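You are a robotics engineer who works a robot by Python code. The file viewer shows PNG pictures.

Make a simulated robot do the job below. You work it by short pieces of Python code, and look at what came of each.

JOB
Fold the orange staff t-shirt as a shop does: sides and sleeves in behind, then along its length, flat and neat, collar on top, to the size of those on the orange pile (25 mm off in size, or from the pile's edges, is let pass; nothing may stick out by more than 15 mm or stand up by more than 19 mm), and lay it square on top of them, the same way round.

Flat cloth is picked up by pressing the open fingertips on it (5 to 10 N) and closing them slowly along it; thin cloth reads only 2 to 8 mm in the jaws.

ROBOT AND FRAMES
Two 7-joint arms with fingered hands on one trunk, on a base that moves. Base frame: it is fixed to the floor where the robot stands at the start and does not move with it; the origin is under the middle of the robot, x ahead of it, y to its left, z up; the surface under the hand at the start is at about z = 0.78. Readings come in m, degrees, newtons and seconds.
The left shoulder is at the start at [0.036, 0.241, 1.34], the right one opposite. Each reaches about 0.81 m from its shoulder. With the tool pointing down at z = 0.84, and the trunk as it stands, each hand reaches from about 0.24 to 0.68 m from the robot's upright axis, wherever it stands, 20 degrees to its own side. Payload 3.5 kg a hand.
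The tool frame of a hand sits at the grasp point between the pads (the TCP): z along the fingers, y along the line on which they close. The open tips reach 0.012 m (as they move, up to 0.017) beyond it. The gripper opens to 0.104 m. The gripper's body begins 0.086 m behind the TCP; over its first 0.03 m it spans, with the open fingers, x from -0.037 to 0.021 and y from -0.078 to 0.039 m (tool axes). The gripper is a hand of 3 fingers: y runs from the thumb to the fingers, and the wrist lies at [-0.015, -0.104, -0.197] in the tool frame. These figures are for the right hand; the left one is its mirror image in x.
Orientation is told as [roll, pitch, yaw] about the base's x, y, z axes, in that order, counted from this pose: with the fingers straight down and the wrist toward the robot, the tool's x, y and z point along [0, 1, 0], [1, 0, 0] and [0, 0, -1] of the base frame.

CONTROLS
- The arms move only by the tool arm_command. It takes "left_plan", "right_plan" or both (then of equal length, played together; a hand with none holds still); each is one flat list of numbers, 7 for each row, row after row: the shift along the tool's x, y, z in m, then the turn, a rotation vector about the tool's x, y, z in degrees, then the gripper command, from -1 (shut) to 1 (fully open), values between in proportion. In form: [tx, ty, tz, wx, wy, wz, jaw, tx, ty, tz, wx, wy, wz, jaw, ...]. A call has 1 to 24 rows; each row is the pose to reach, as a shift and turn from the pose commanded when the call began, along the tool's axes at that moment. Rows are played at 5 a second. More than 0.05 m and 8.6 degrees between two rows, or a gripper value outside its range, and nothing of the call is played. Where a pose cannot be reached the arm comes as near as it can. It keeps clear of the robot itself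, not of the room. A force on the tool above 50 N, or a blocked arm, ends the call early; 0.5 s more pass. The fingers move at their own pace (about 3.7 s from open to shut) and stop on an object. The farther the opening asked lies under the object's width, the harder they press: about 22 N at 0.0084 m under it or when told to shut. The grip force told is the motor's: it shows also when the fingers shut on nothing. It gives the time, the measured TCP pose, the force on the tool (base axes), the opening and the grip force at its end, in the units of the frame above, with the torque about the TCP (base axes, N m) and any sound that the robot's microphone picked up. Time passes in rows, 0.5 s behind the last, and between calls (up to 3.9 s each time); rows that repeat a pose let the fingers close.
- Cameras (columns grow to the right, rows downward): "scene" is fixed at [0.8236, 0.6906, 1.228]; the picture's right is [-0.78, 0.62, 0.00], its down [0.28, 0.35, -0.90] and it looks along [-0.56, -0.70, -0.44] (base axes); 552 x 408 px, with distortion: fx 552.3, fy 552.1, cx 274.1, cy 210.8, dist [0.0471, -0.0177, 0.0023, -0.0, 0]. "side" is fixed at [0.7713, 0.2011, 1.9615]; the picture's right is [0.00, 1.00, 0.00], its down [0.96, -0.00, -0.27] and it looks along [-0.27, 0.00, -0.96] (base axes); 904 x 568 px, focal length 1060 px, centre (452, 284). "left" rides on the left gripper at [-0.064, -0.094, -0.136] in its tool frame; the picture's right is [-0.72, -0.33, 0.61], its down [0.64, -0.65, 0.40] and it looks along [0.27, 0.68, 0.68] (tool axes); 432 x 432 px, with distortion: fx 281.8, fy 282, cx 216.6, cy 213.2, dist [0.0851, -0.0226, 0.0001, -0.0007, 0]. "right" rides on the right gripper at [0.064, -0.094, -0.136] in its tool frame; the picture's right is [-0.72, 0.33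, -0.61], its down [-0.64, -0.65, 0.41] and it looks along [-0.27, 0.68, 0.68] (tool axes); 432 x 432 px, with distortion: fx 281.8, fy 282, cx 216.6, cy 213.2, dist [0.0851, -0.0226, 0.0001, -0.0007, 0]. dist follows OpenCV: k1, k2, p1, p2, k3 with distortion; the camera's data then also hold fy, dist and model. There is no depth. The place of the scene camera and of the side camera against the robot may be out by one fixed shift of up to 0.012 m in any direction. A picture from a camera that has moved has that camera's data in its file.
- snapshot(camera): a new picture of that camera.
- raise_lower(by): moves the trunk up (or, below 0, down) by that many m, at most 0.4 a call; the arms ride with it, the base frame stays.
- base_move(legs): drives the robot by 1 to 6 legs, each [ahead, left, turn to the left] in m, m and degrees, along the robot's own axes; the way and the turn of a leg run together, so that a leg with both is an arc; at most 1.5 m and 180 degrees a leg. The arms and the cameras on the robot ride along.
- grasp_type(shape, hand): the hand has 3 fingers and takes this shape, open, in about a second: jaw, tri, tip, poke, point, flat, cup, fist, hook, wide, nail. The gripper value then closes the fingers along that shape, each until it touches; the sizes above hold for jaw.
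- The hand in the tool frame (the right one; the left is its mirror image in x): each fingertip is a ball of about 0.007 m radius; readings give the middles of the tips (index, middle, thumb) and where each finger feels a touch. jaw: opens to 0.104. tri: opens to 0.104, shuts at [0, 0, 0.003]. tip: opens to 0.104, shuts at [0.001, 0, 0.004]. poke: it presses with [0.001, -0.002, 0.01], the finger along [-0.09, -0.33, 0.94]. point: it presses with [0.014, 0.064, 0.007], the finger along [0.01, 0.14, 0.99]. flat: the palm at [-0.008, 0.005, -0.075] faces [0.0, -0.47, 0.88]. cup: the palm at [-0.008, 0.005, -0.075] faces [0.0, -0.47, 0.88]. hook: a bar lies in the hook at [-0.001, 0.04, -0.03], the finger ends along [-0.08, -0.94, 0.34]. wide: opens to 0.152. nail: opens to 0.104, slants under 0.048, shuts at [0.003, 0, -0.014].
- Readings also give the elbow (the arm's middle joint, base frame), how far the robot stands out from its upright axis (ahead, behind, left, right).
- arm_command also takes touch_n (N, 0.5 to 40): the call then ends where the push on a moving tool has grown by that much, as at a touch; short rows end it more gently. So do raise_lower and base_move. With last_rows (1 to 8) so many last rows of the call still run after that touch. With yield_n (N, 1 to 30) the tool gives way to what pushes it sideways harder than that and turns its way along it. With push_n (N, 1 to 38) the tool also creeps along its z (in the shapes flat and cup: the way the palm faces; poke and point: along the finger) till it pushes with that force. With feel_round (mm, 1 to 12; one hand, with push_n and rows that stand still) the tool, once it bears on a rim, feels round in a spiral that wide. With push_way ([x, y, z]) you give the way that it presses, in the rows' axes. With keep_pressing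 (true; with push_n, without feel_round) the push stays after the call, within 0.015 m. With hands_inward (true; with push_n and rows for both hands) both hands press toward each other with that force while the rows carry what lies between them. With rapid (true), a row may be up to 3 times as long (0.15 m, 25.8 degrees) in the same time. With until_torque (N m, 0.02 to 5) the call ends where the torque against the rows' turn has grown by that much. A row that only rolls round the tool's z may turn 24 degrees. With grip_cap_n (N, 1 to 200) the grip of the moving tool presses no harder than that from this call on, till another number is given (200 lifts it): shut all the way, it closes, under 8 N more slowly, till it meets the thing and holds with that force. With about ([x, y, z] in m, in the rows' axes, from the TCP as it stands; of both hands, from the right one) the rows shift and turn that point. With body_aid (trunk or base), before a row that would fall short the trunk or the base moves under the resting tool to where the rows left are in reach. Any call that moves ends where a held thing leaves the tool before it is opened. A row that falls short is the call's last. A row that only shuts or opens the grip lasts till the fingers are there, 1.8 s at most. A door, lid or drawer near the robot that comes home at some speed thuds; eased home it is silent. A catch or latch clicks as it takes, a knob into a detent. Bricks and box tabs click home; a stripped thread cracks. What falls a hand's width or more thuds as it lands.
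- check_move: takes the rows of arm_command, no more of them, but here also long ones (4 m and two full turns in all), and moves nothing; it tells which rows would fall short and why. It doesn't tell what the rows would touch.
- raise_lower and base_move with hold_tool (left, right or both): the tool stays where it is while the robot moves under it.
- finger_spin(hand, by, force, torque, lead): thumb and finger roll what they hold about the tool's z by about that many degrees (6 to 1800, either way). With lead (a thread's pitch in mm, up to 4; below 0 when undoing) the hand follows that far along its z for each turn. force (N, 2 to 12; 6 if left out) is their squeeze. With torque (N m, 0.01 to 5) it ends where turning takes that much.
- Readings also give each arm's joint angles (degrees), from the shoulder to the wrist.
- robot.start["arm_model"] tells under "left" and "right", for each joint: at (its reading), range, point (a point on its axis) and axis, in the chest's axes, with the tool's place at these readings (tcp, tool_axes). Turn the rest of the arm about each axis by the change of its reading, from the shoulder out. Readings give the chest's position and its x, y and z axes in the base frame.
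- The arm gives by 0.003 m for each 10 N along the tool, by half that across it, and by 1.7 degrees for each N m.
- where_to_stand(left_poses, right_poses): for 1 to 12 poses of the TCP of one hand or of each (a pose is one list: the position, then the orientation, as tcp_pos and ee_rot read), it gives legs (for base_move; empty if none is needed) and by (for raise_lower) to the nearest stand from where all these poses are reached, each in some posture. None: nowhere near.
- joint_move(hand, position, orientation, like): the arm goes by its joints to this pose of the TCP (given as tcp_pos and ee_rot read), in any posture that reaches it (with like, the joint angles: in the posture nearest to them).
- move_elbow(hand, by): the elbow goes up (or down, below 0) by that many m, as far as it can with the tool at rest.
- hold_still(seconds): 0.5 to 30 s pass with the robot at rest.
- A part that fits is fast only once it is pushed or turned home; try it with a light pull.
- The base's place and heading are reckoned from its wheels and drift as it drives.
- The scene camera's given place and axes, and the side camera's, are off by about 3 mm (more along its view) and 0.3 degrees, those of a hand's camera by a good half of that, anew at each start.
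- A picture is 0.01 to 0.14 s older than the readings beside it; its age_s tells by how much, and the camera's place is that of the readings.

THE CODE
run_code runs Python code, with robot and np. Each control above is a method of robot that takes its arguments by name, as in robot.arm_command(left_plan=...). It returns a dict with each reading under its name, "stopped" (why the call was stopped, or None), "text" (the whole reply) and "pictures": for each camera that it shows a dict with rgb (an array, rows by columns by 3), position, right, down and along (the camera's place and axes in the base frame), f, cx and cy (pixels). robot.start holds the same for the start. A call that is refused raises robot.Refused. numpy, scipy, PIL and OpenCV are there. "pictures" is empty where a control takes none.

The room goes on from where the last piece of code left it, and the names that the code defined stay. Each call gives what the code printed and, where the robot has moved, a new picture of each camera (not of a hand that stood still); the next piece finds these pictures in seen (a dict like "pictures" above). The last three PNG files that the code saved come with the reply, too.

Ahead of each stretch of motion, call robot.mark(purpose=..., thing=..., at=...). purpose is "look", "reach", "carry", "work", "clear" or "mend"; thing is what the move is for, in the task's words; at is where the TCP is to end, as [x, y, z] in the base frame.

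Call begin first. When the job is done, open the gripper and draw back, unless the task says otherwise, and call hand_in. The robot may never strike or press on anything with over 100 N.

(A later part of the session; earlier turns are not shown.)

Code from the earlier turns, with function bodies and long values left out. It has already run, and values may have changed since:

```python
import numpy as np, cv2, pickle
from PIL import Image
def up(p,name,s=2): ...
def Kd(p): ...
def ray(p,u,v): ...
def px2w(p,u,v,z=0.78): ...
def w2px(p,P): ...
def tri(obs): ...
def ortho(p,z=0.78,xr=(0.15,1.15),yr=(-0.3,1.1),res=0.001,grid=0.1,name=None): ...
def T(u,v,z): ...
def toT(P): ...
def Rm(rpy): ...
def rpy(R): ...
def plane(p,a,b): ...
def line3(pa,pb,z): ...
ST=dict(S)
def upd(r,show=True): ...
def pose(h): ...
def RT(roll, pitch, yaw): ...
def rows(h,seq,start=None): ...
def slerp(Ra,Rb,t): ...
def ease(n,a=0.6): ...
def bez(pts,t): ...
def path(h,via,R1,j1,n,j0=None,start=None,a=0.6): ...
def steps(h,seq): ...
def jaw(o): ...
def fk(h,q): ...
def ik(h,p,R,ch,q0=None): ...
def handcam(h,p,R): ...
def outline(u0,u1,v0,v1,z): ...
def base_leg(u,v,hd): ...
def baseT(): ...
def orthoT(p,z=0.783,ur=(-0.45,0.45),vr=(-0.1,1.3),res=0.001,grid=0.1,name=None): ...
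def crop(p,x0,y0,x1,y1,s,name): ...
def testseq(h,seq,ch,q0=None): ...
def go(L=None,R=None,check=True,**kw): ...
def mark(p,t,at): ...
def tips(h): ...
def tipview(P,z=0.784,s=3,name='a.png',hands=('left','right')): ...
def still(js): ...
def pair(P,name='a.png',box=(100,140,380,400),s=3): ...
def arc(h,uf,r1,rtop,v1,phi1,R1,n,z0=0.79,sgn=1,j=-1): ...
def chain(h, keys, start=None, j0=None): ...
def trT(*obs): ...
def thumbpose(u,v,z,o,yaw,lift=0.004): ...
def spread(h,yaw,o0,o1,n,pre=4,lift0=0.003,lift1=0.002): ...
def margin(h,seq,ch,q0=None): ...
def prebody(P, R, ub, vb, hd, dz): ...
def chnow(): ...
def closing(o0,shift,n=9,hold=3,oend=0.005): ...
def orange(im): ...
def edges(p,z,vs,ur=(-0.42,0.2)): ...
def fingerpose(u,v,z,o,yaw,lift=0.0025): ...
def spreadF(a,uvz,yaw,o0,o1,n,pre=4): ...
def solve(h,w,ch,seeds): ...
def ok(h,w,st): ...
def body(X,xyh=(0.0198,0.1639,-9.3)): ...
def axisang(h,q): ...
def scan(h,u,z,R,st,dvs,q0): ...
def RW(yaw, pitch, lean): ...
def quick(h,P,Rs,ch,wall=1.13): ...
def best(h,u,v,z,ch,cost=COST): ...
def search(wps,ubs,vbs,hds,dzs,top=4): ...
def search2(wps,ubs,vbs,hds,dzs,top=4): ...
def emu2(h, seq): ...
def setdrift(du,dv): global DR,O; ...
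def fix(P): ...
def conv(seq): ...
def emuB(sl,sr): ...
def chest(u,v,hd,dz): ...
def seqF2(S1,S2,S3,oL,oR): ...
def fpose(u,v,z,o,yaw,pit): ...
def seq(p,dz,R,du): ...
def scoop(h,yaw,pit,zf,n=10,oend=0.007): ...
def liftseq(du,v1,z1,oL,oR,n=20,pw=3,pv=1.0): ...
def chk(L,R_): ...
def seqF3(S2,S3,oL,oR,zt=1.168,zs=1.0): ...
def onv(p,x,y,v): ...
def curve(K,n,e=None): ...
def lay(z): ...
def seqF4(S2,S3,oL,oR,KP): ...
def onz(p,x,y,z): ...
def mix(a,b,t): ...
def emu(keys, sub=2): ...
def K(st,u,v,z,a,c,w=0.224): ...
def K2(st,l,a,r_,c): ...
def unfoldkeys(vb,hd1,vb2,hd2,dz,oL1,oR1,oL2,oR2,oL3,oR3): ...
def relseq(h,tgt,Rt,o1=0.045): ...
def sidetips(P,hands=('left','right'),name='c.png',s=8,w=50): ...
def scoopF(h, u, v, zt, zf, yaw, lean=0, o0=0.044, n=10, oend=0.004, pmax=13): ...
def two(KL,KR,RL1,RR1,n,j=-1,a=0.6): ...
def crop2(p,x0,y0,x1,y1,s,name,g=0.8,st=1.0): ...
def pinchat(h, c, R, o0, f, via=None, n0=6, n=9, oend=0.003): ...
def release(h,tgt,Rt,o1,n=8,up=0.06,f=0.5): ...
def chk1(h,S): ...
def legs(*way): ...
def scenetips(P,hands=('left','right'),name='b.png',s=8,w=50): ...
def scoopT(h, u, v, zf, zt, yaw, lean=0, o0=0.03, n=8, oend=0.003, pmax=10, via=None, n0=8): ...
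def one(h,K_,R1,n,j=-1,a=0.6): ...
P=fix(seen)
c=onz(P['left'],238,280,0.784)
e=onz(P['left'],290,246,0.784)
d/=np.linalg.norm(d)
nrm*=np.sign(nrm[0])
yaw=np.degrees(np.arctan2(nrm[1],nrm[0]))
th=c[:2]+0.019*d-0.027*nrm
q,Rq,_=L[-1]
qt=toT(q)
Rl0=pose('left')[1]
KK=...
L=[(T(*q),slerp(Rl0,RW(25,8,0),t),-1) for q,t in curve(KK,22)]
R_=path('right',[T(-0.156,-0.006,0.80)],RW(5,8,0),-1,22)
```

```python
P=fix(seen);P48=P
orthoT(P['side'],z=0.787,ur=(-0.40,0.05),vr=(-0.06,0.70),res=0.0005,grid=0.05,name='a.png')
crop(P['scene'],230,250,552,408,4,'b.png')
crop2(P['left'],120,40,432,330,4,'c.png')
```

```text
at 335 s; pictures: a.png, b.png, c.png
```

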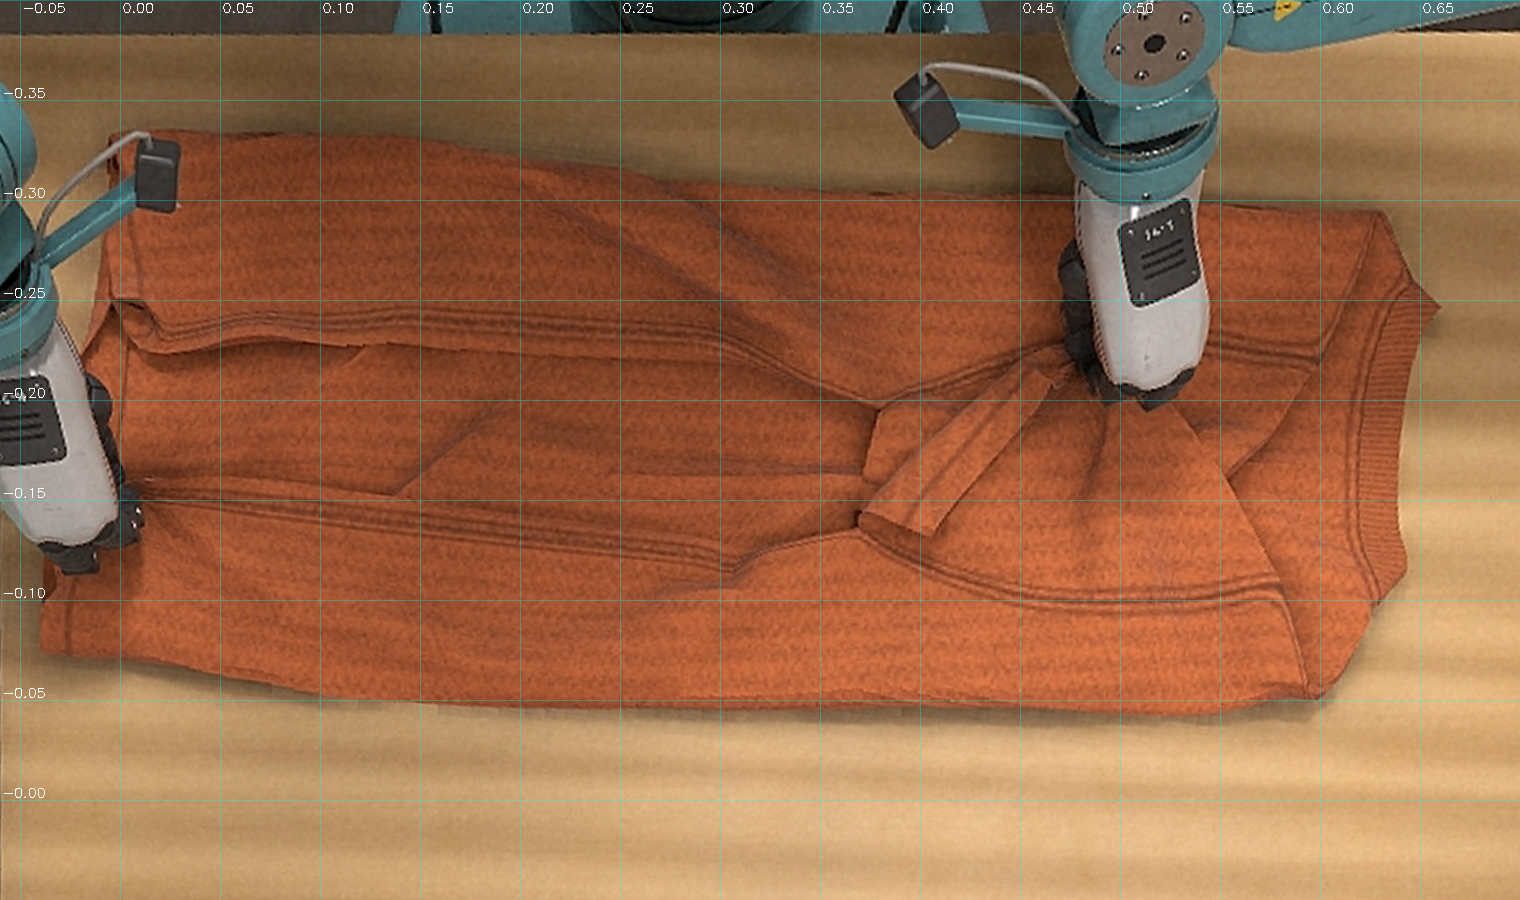

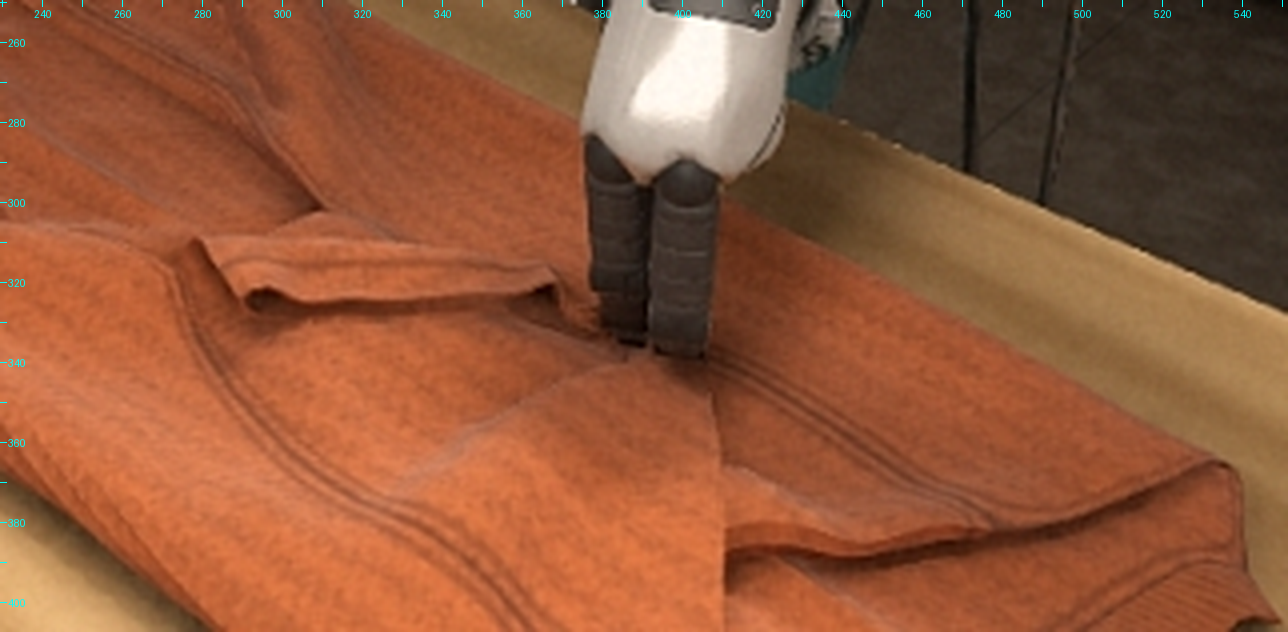

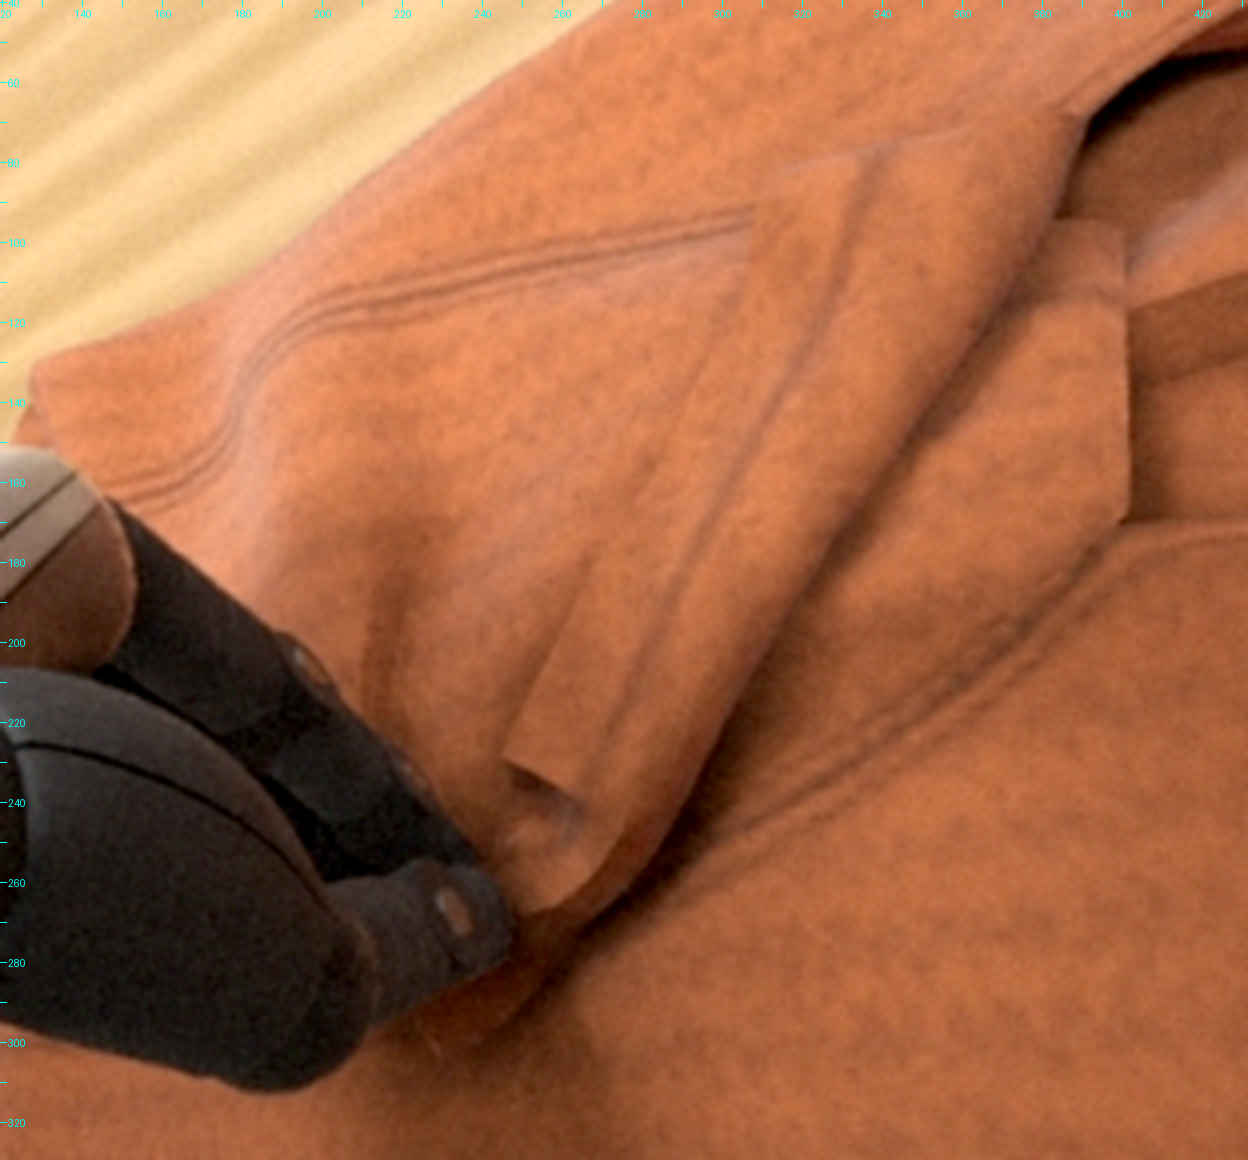

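```python
def relF(h,zf,yaw,o1=0.045,n=8,up=0.05,lift=0.002):
    # fingers settle on the cloth and stay; the thumb opens outward just above it
    tp=tips(h);F=toT((tp[0]+tp[1])/2);p,R=pose(h);out=[]
    for k,t in enumerate(np.arange(1,n+1)/n):
        o=0.008+(o1-0.008)*t;w=min(1,(k+1)/2)
        a=fingerpose(F[0],F[1],F[2]+(zf-F[2])*w,o,yaw,lift);out.append((a[0],slerp(R,a[1],w),a[2]))
    q,Q,j=out[-1]
    return out+[(q+np.array([0,0,up*t]),Q,j) for t in ease(4)]
L=relF('left',0.7945,30);R_=relF('right',0.7920,5)
print(steps('left',L),steps('right',R_))
mark('mend','orange staff t-shirt: let go and smooth the lips',L[-1][0])
r=go(L,R_)
```

```text
(np.float64(0.016), np.float64(4.4)) (np.float64(0.016), np.float64(3.4))
t 338.9 stopped None
  left T [-0.247  0.47   0.849] rot [0.1, 0.7, 37.1] F [0.4, 0.5, -0.6] open 0.045 gf 0.1
  right T [-0.179 -0.009  0.846] rot [0.0, 1.1, 12.0] F [-0.1, 0.4, -0.6] open 0.0456 gf 0.0
at 339 s; pictures: scene, right, left, side
```

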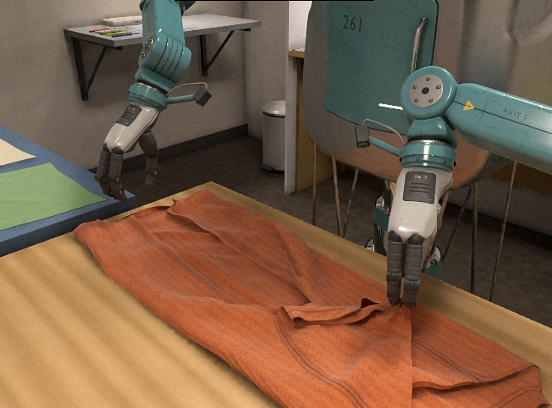

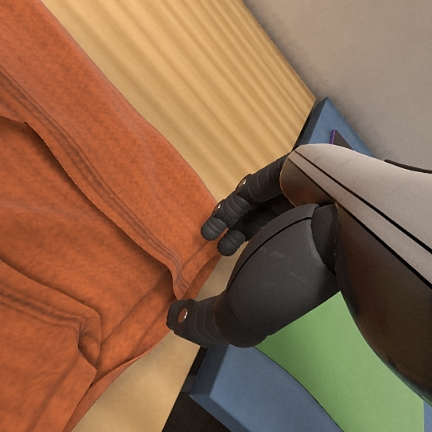

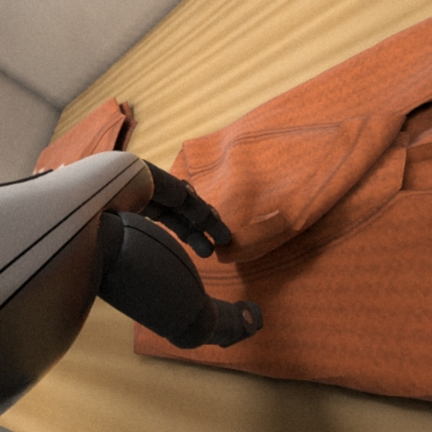

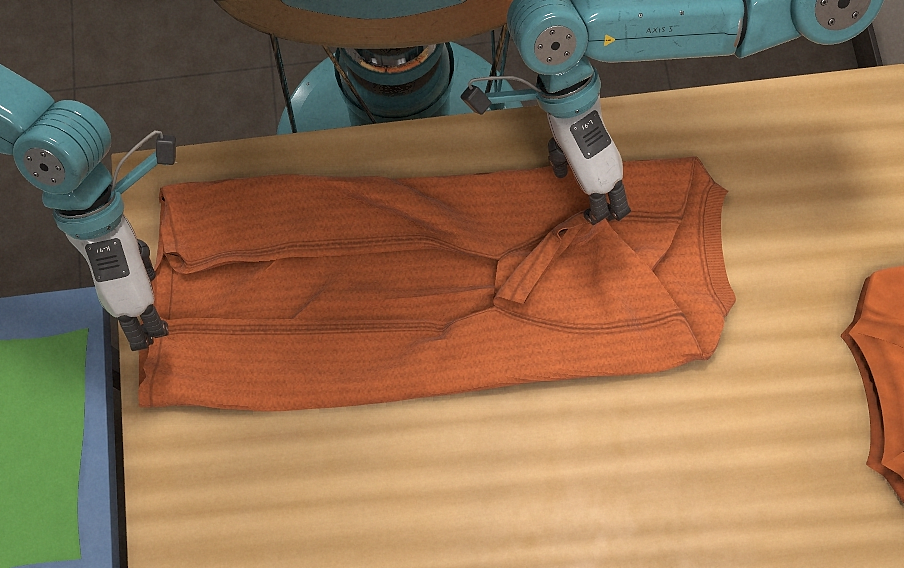

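```python
P=fix(seen);P49=P
orthoT(P['side'],z=0.795,ur=(-0.32,-0.02),vr=(0.30,0.68),res=0.0003,grid=0.05,name='a.png')
crop2(P['scene'],250,270,450,370,7,'b.png')
crop2(P['left'],180,90,432,300,5,'c.png')
print(trT((P['scene'],291,323),(P['side'],523,303)),trT((P['scene'],280,309),(P['side'],497,296)))
```

```text
(array([-0.134,  0.398,  0.809]), array([0.001, 0.001])) (array([-0.145,  0.37 ,  0.809]), array([0.002, 0.002]))
at 339 s; pictures: a.png, b.png, c.png
```

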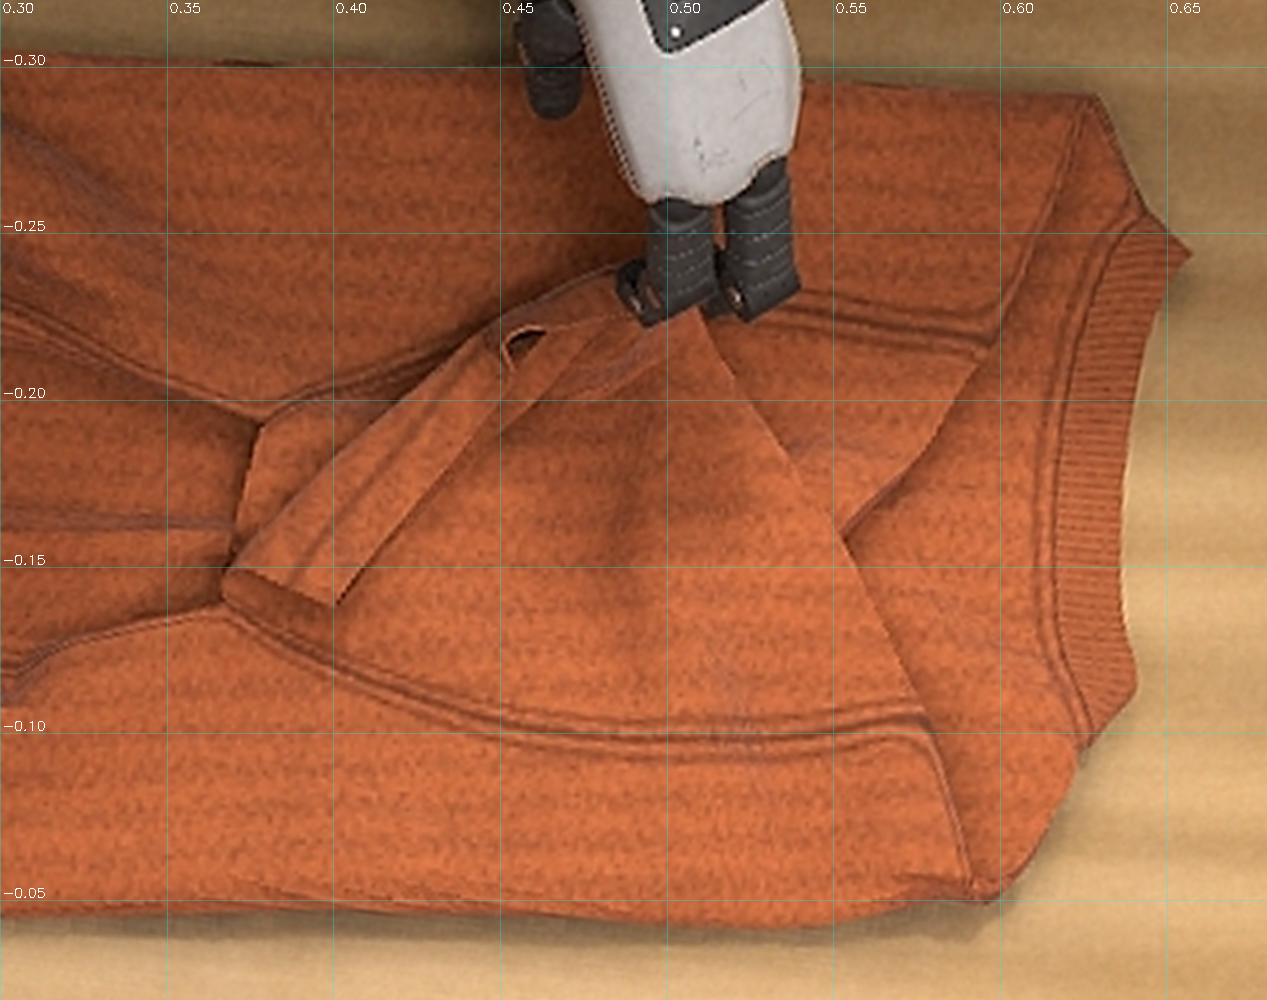

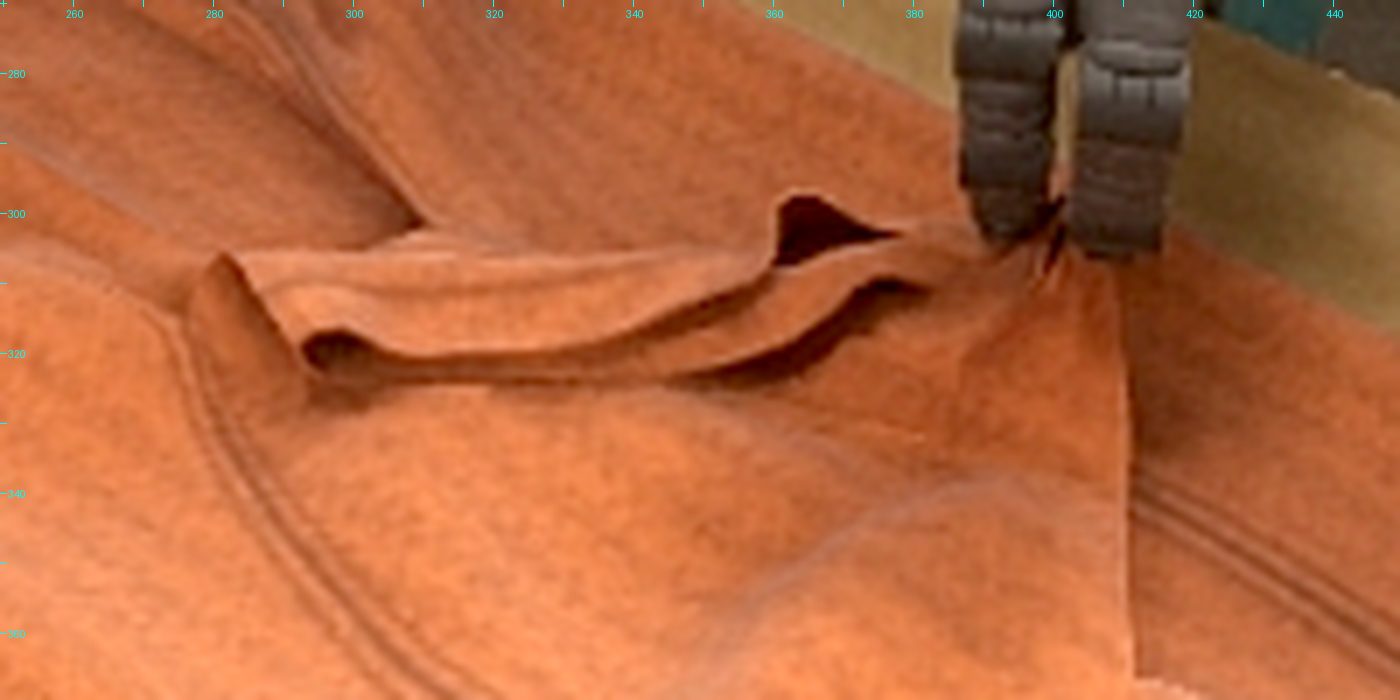

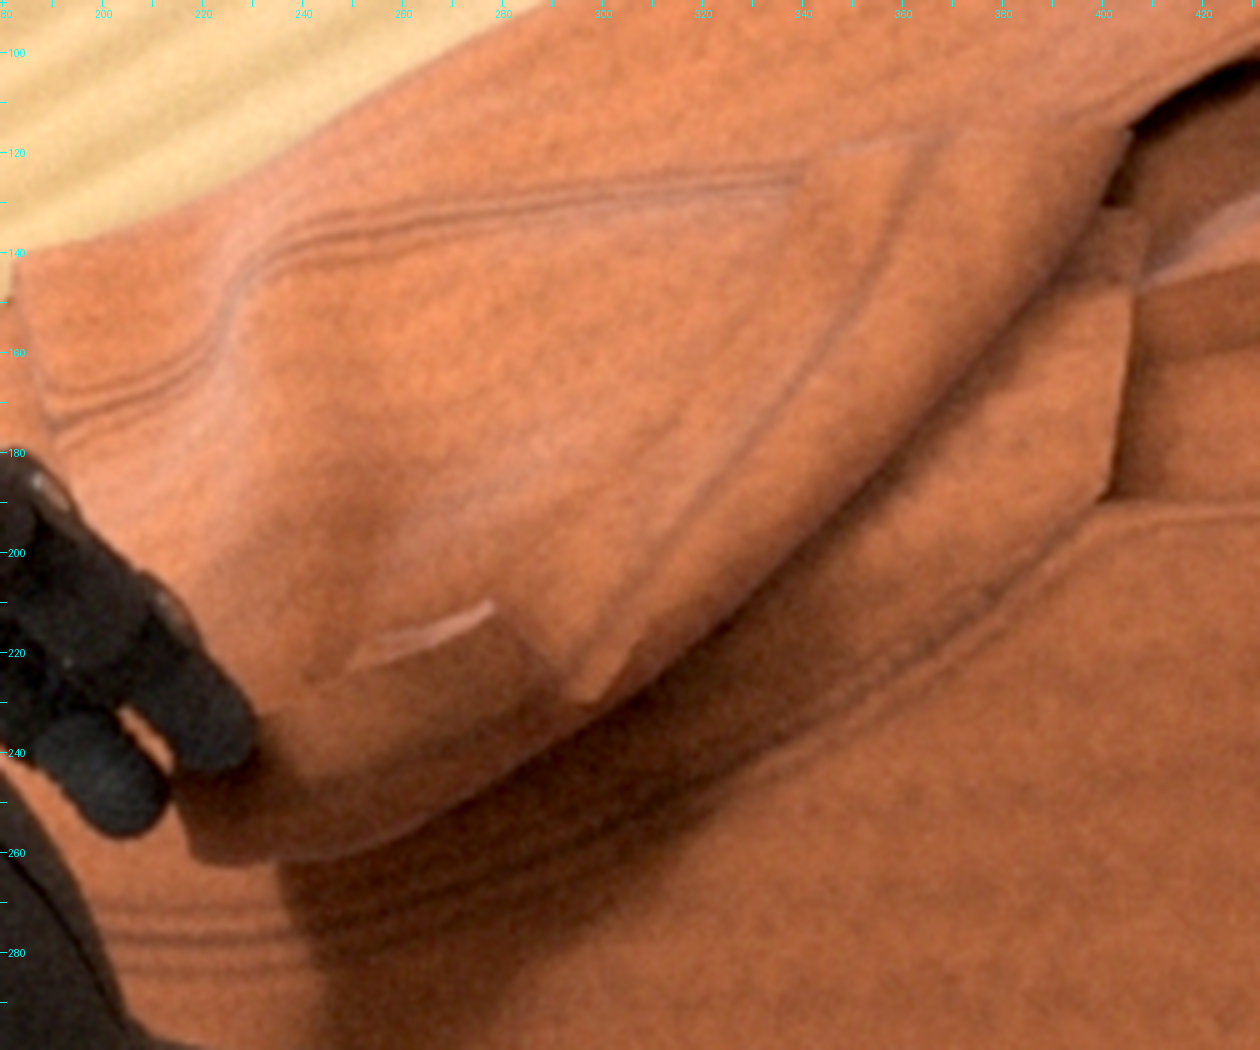

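```python
mark('mend','orange staff t-shirt: free the cuff from between the fingers',pose('left')[0])
r=upd(robot.grasp_type(shape='tip',hand='left'))
print(ST['left_fingertips'],[toT(t).round(3) for t in tips('left')])
```

```text
t 339.9 stopped None
  left T [-0.248  0.47   0.849] rot [0.2, 0.7, 37.1] F [0.4, 0.3, -0.7] open 0.0924 gf 0.1
  right T [-0.179 -0.009  0.846] rot [0.0, 1.1, 12.0] F [-0.3, 0.5, -0.9] open 0.0456 gf 0.0
[[0.0001, 0.0584, 0.0021], [0.0094, -0.0039, -0.0445], [-0.0011, -0.0582, 0.0023]] [array([-0.198,  0.5  ,  0.846]), array([-0.255,  0.477,  0.894]), array([-0.298,  0.44 ,  0.847])]
at 340 s; pictures: scene, left, side
```

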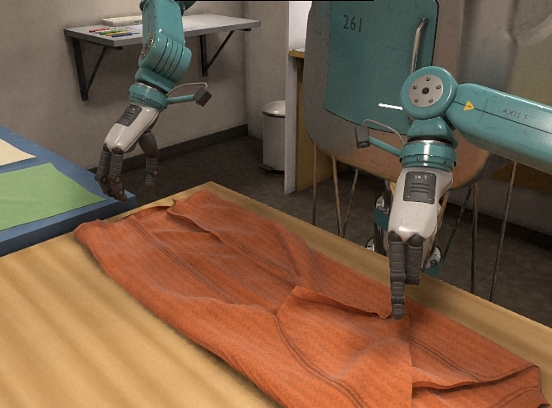

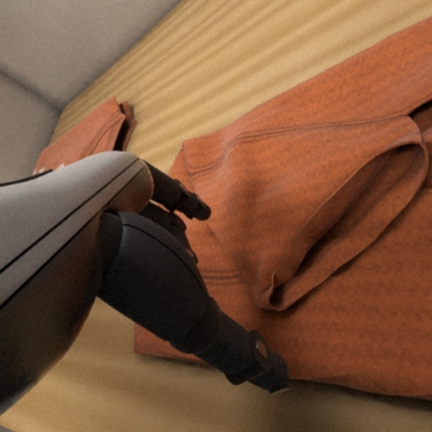

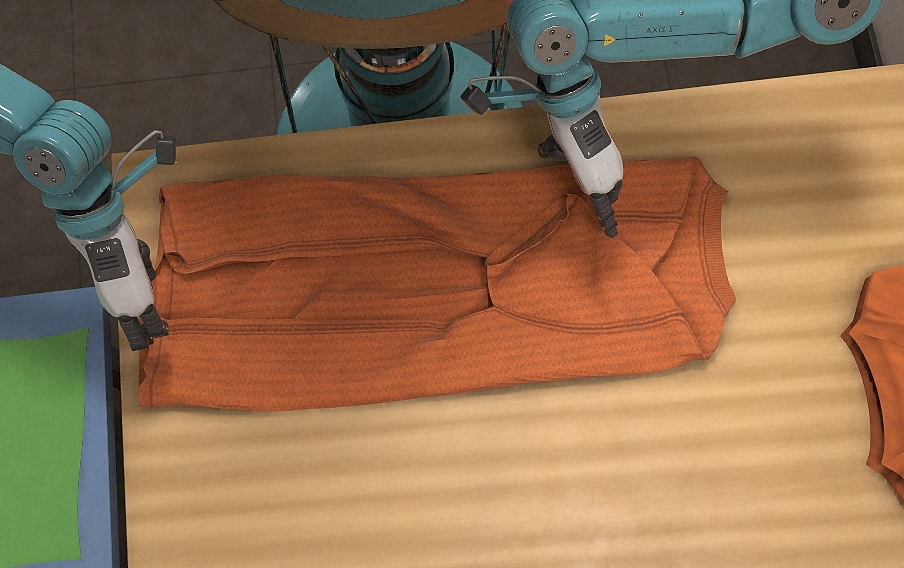

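```python
P=dict(seen);P.update(robot.snapshot(camera='right')['pictures']);P=fix(P);P50=P
orthoT(P['side'],z=0.787,ur=(-0.40,0.05),vr=(-0.06,0.70),res=0.0005,grid=0.05,name='a.png')
crop(P['scene'],60,170,552,408,3,'b.png')
crop2(P['left'],200,90,432,340,4,'c.png')
print(trT((P['left'],312,215),(P['side'],553,232)),trT((P['scene'],358,310),(P['side'],553,232)))
```

```text
(array([-0.209,  0.435,  0.818]), array([0.008, 0.008])) (array([-0.211,  0.442,  0.811]), array([0.003, 0.003]))
at 342 s; pictures: a.png, b.png, c.png
```

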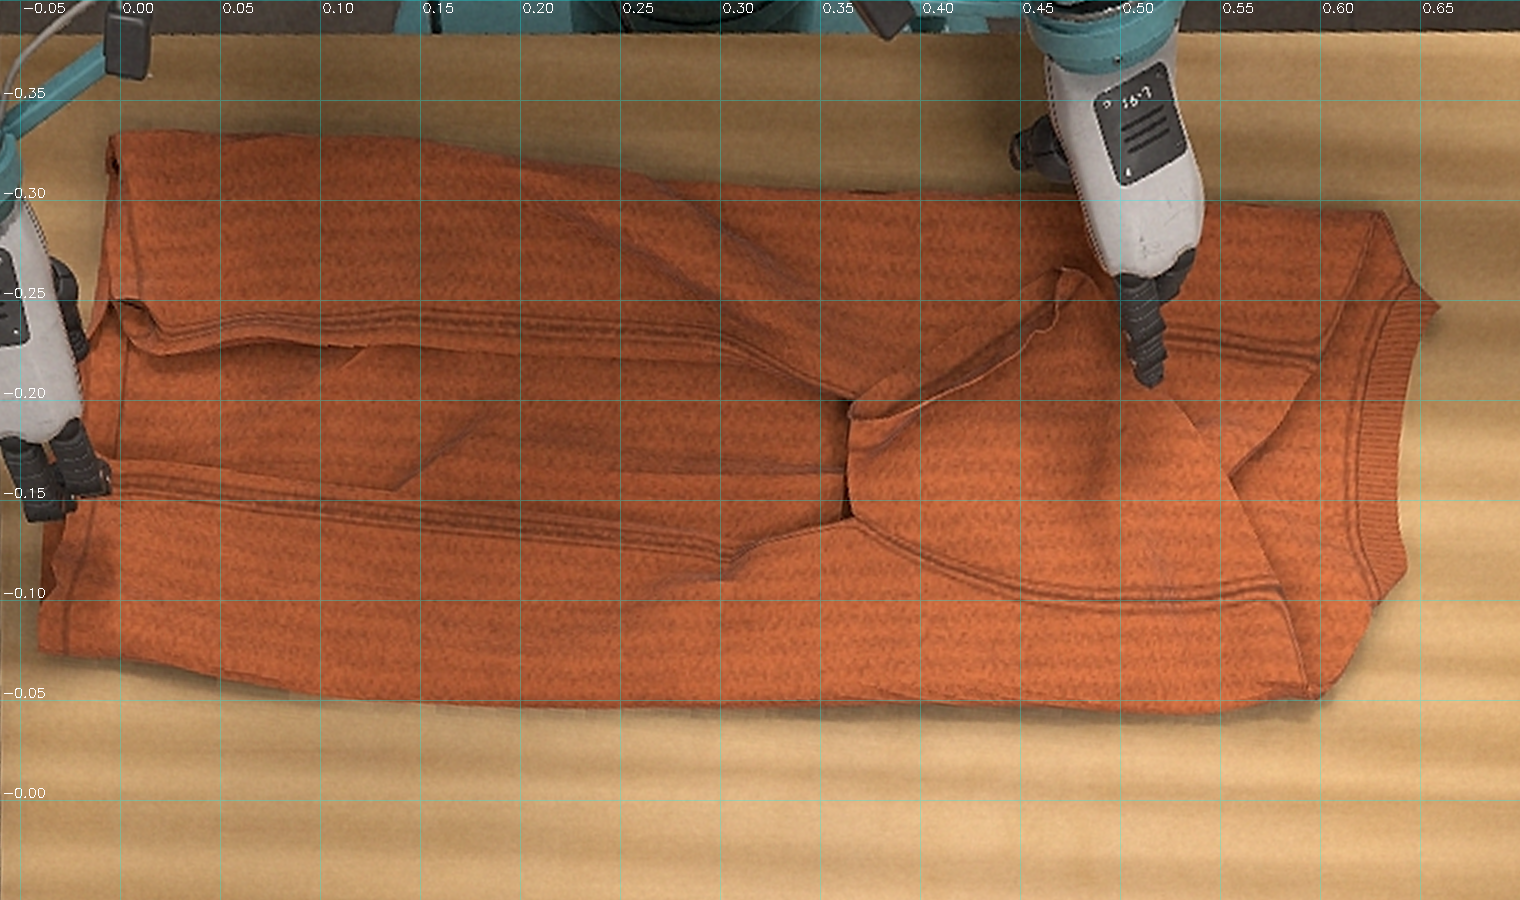

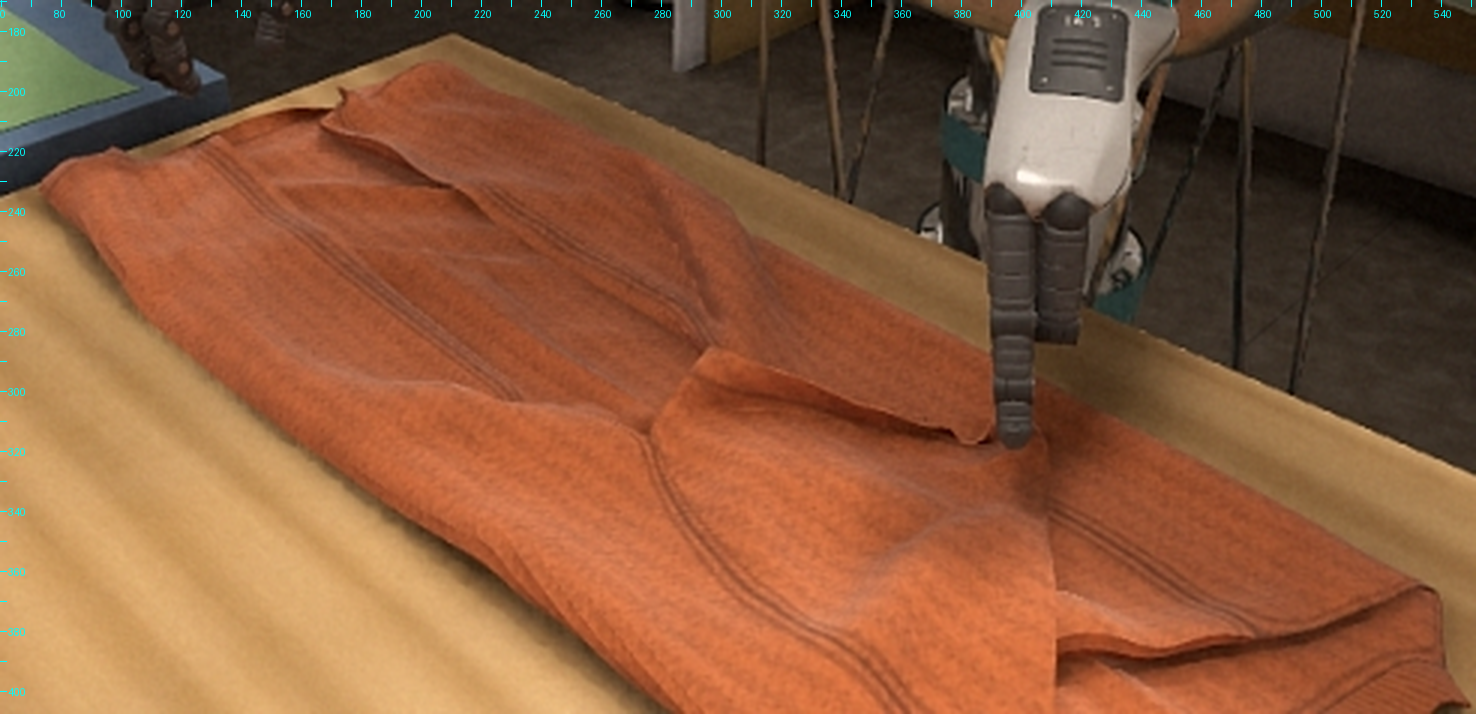

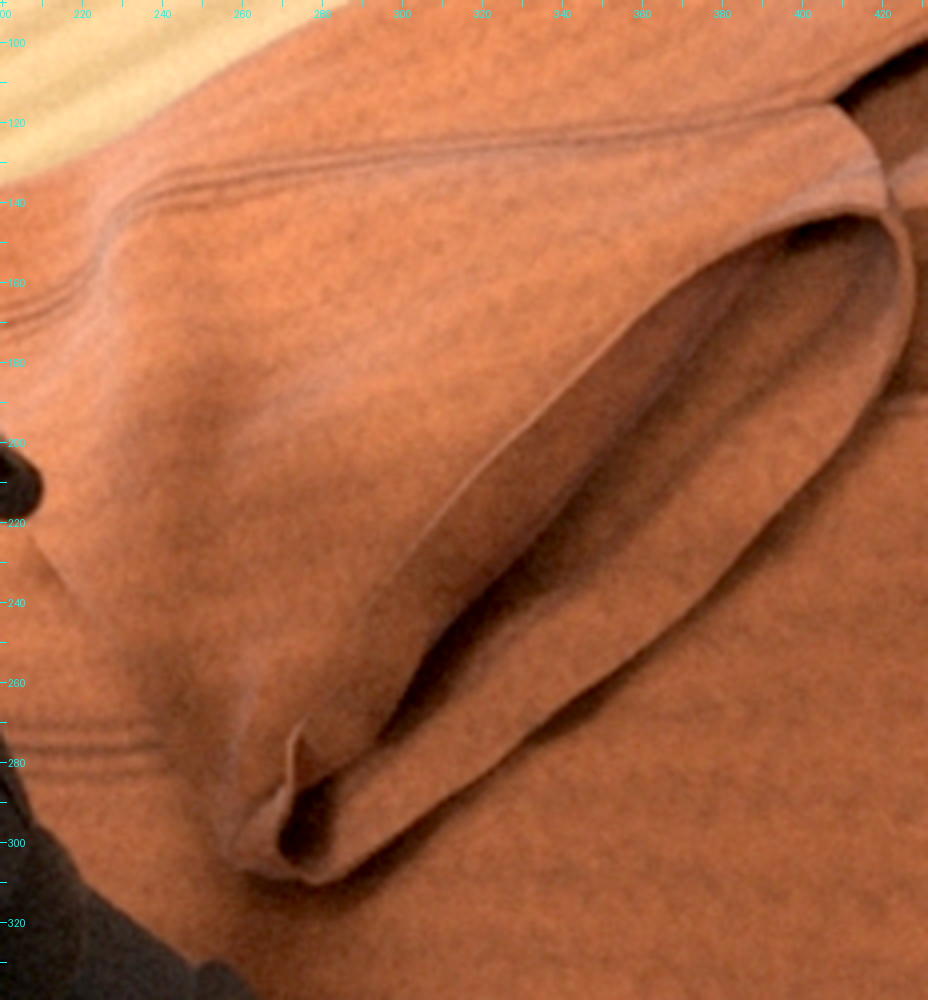

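```python
P51=fix({c:robot.snapshot(camera=c)['pictures'][c] for c in ('scene','side','left','right')})
orthoT(P51['side'],0.786,(-0.42,0.2),(-0.12,0.82),0.001,0.1,'a.png')
Image.fromarray(P51['scene']['rgb']).resize((1104,816),Image.LANCZOS).save('b.png')
Image.fromarray(np.hstack([P51['left']['rgb'],P51['right']['rgb']])).resize((1728,864),Image.LANCZOS).save('c.png')
print(baseT(),toT(pose('left')[0]),toT(pose('right')[0]))
```

```text
(array([-0.574,  0.284]), np.float64(-5.8)) [-0.248  0.471  0.849] [-0.179 -0.009  0.846]
at 345 s; pictures: a.png, b.png, c.png
```

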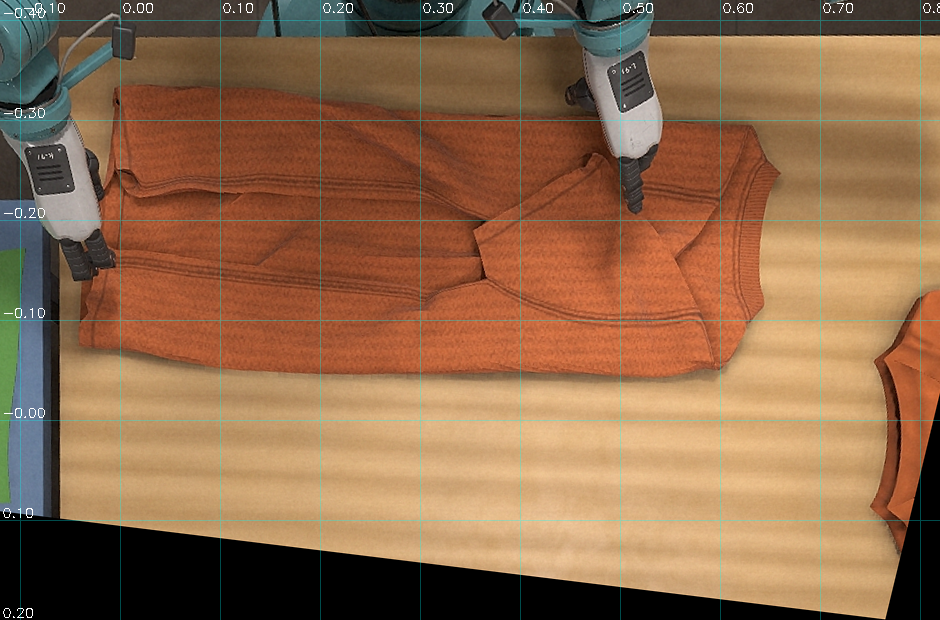

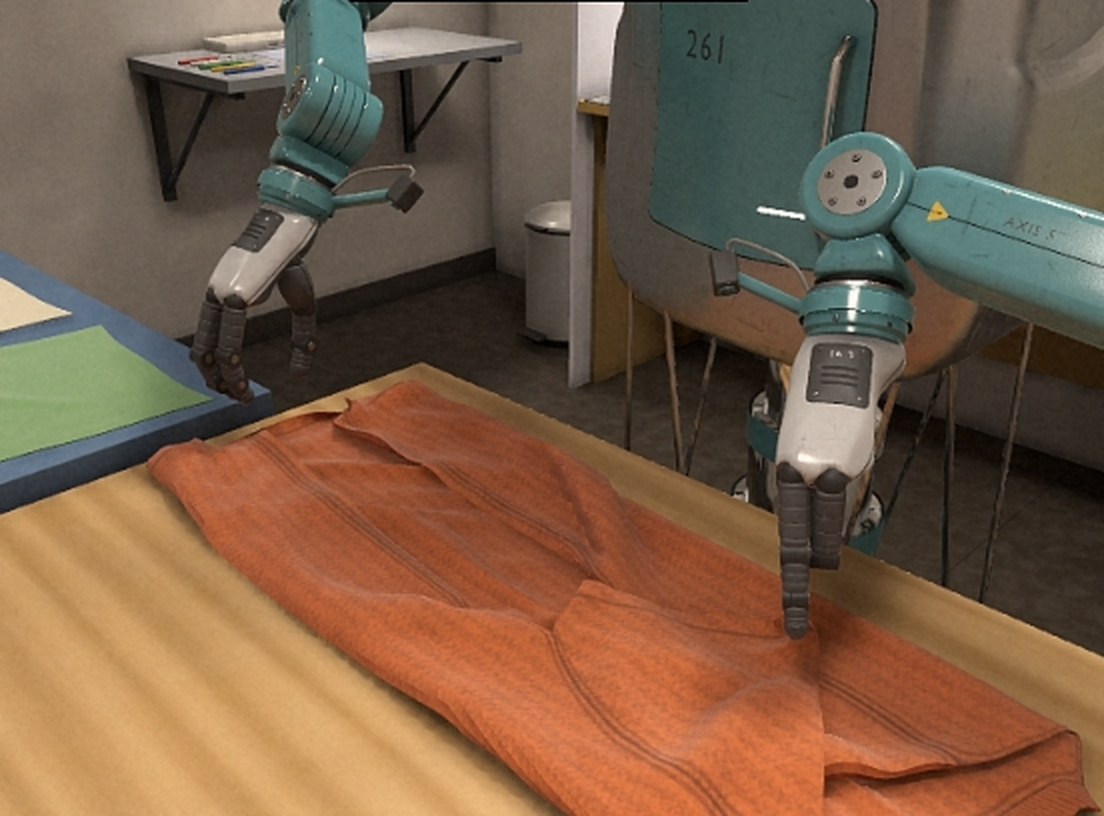

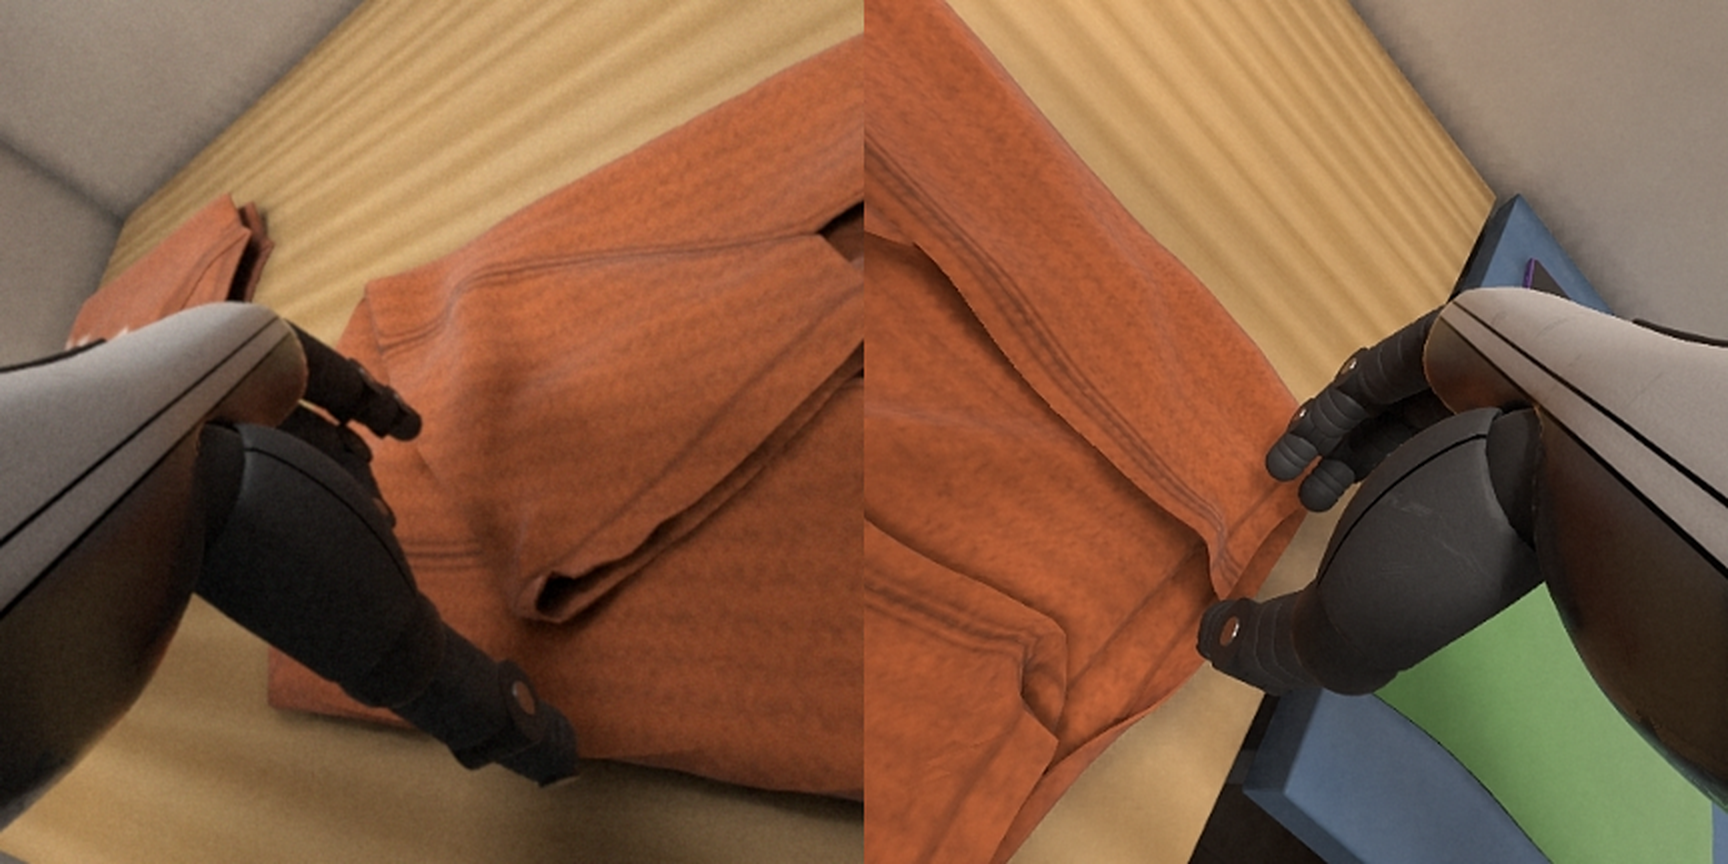

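```python
crop2(P51['scene'],240,250,480,408,5,'a.png')
crop2(P51['left'],200,60,432,360,4,'b.png')
c=w2px(P51['side'],T(-0.2,0.45,0.79)).astype(int);print(c)
crop2(P51['side'],c[0]-130,c[1]-100,c[0]+130,c[1]+100,5,'c.png')
```

```text
[557 248]
at 345 s; pictures: a.png, b.png, c.png
```

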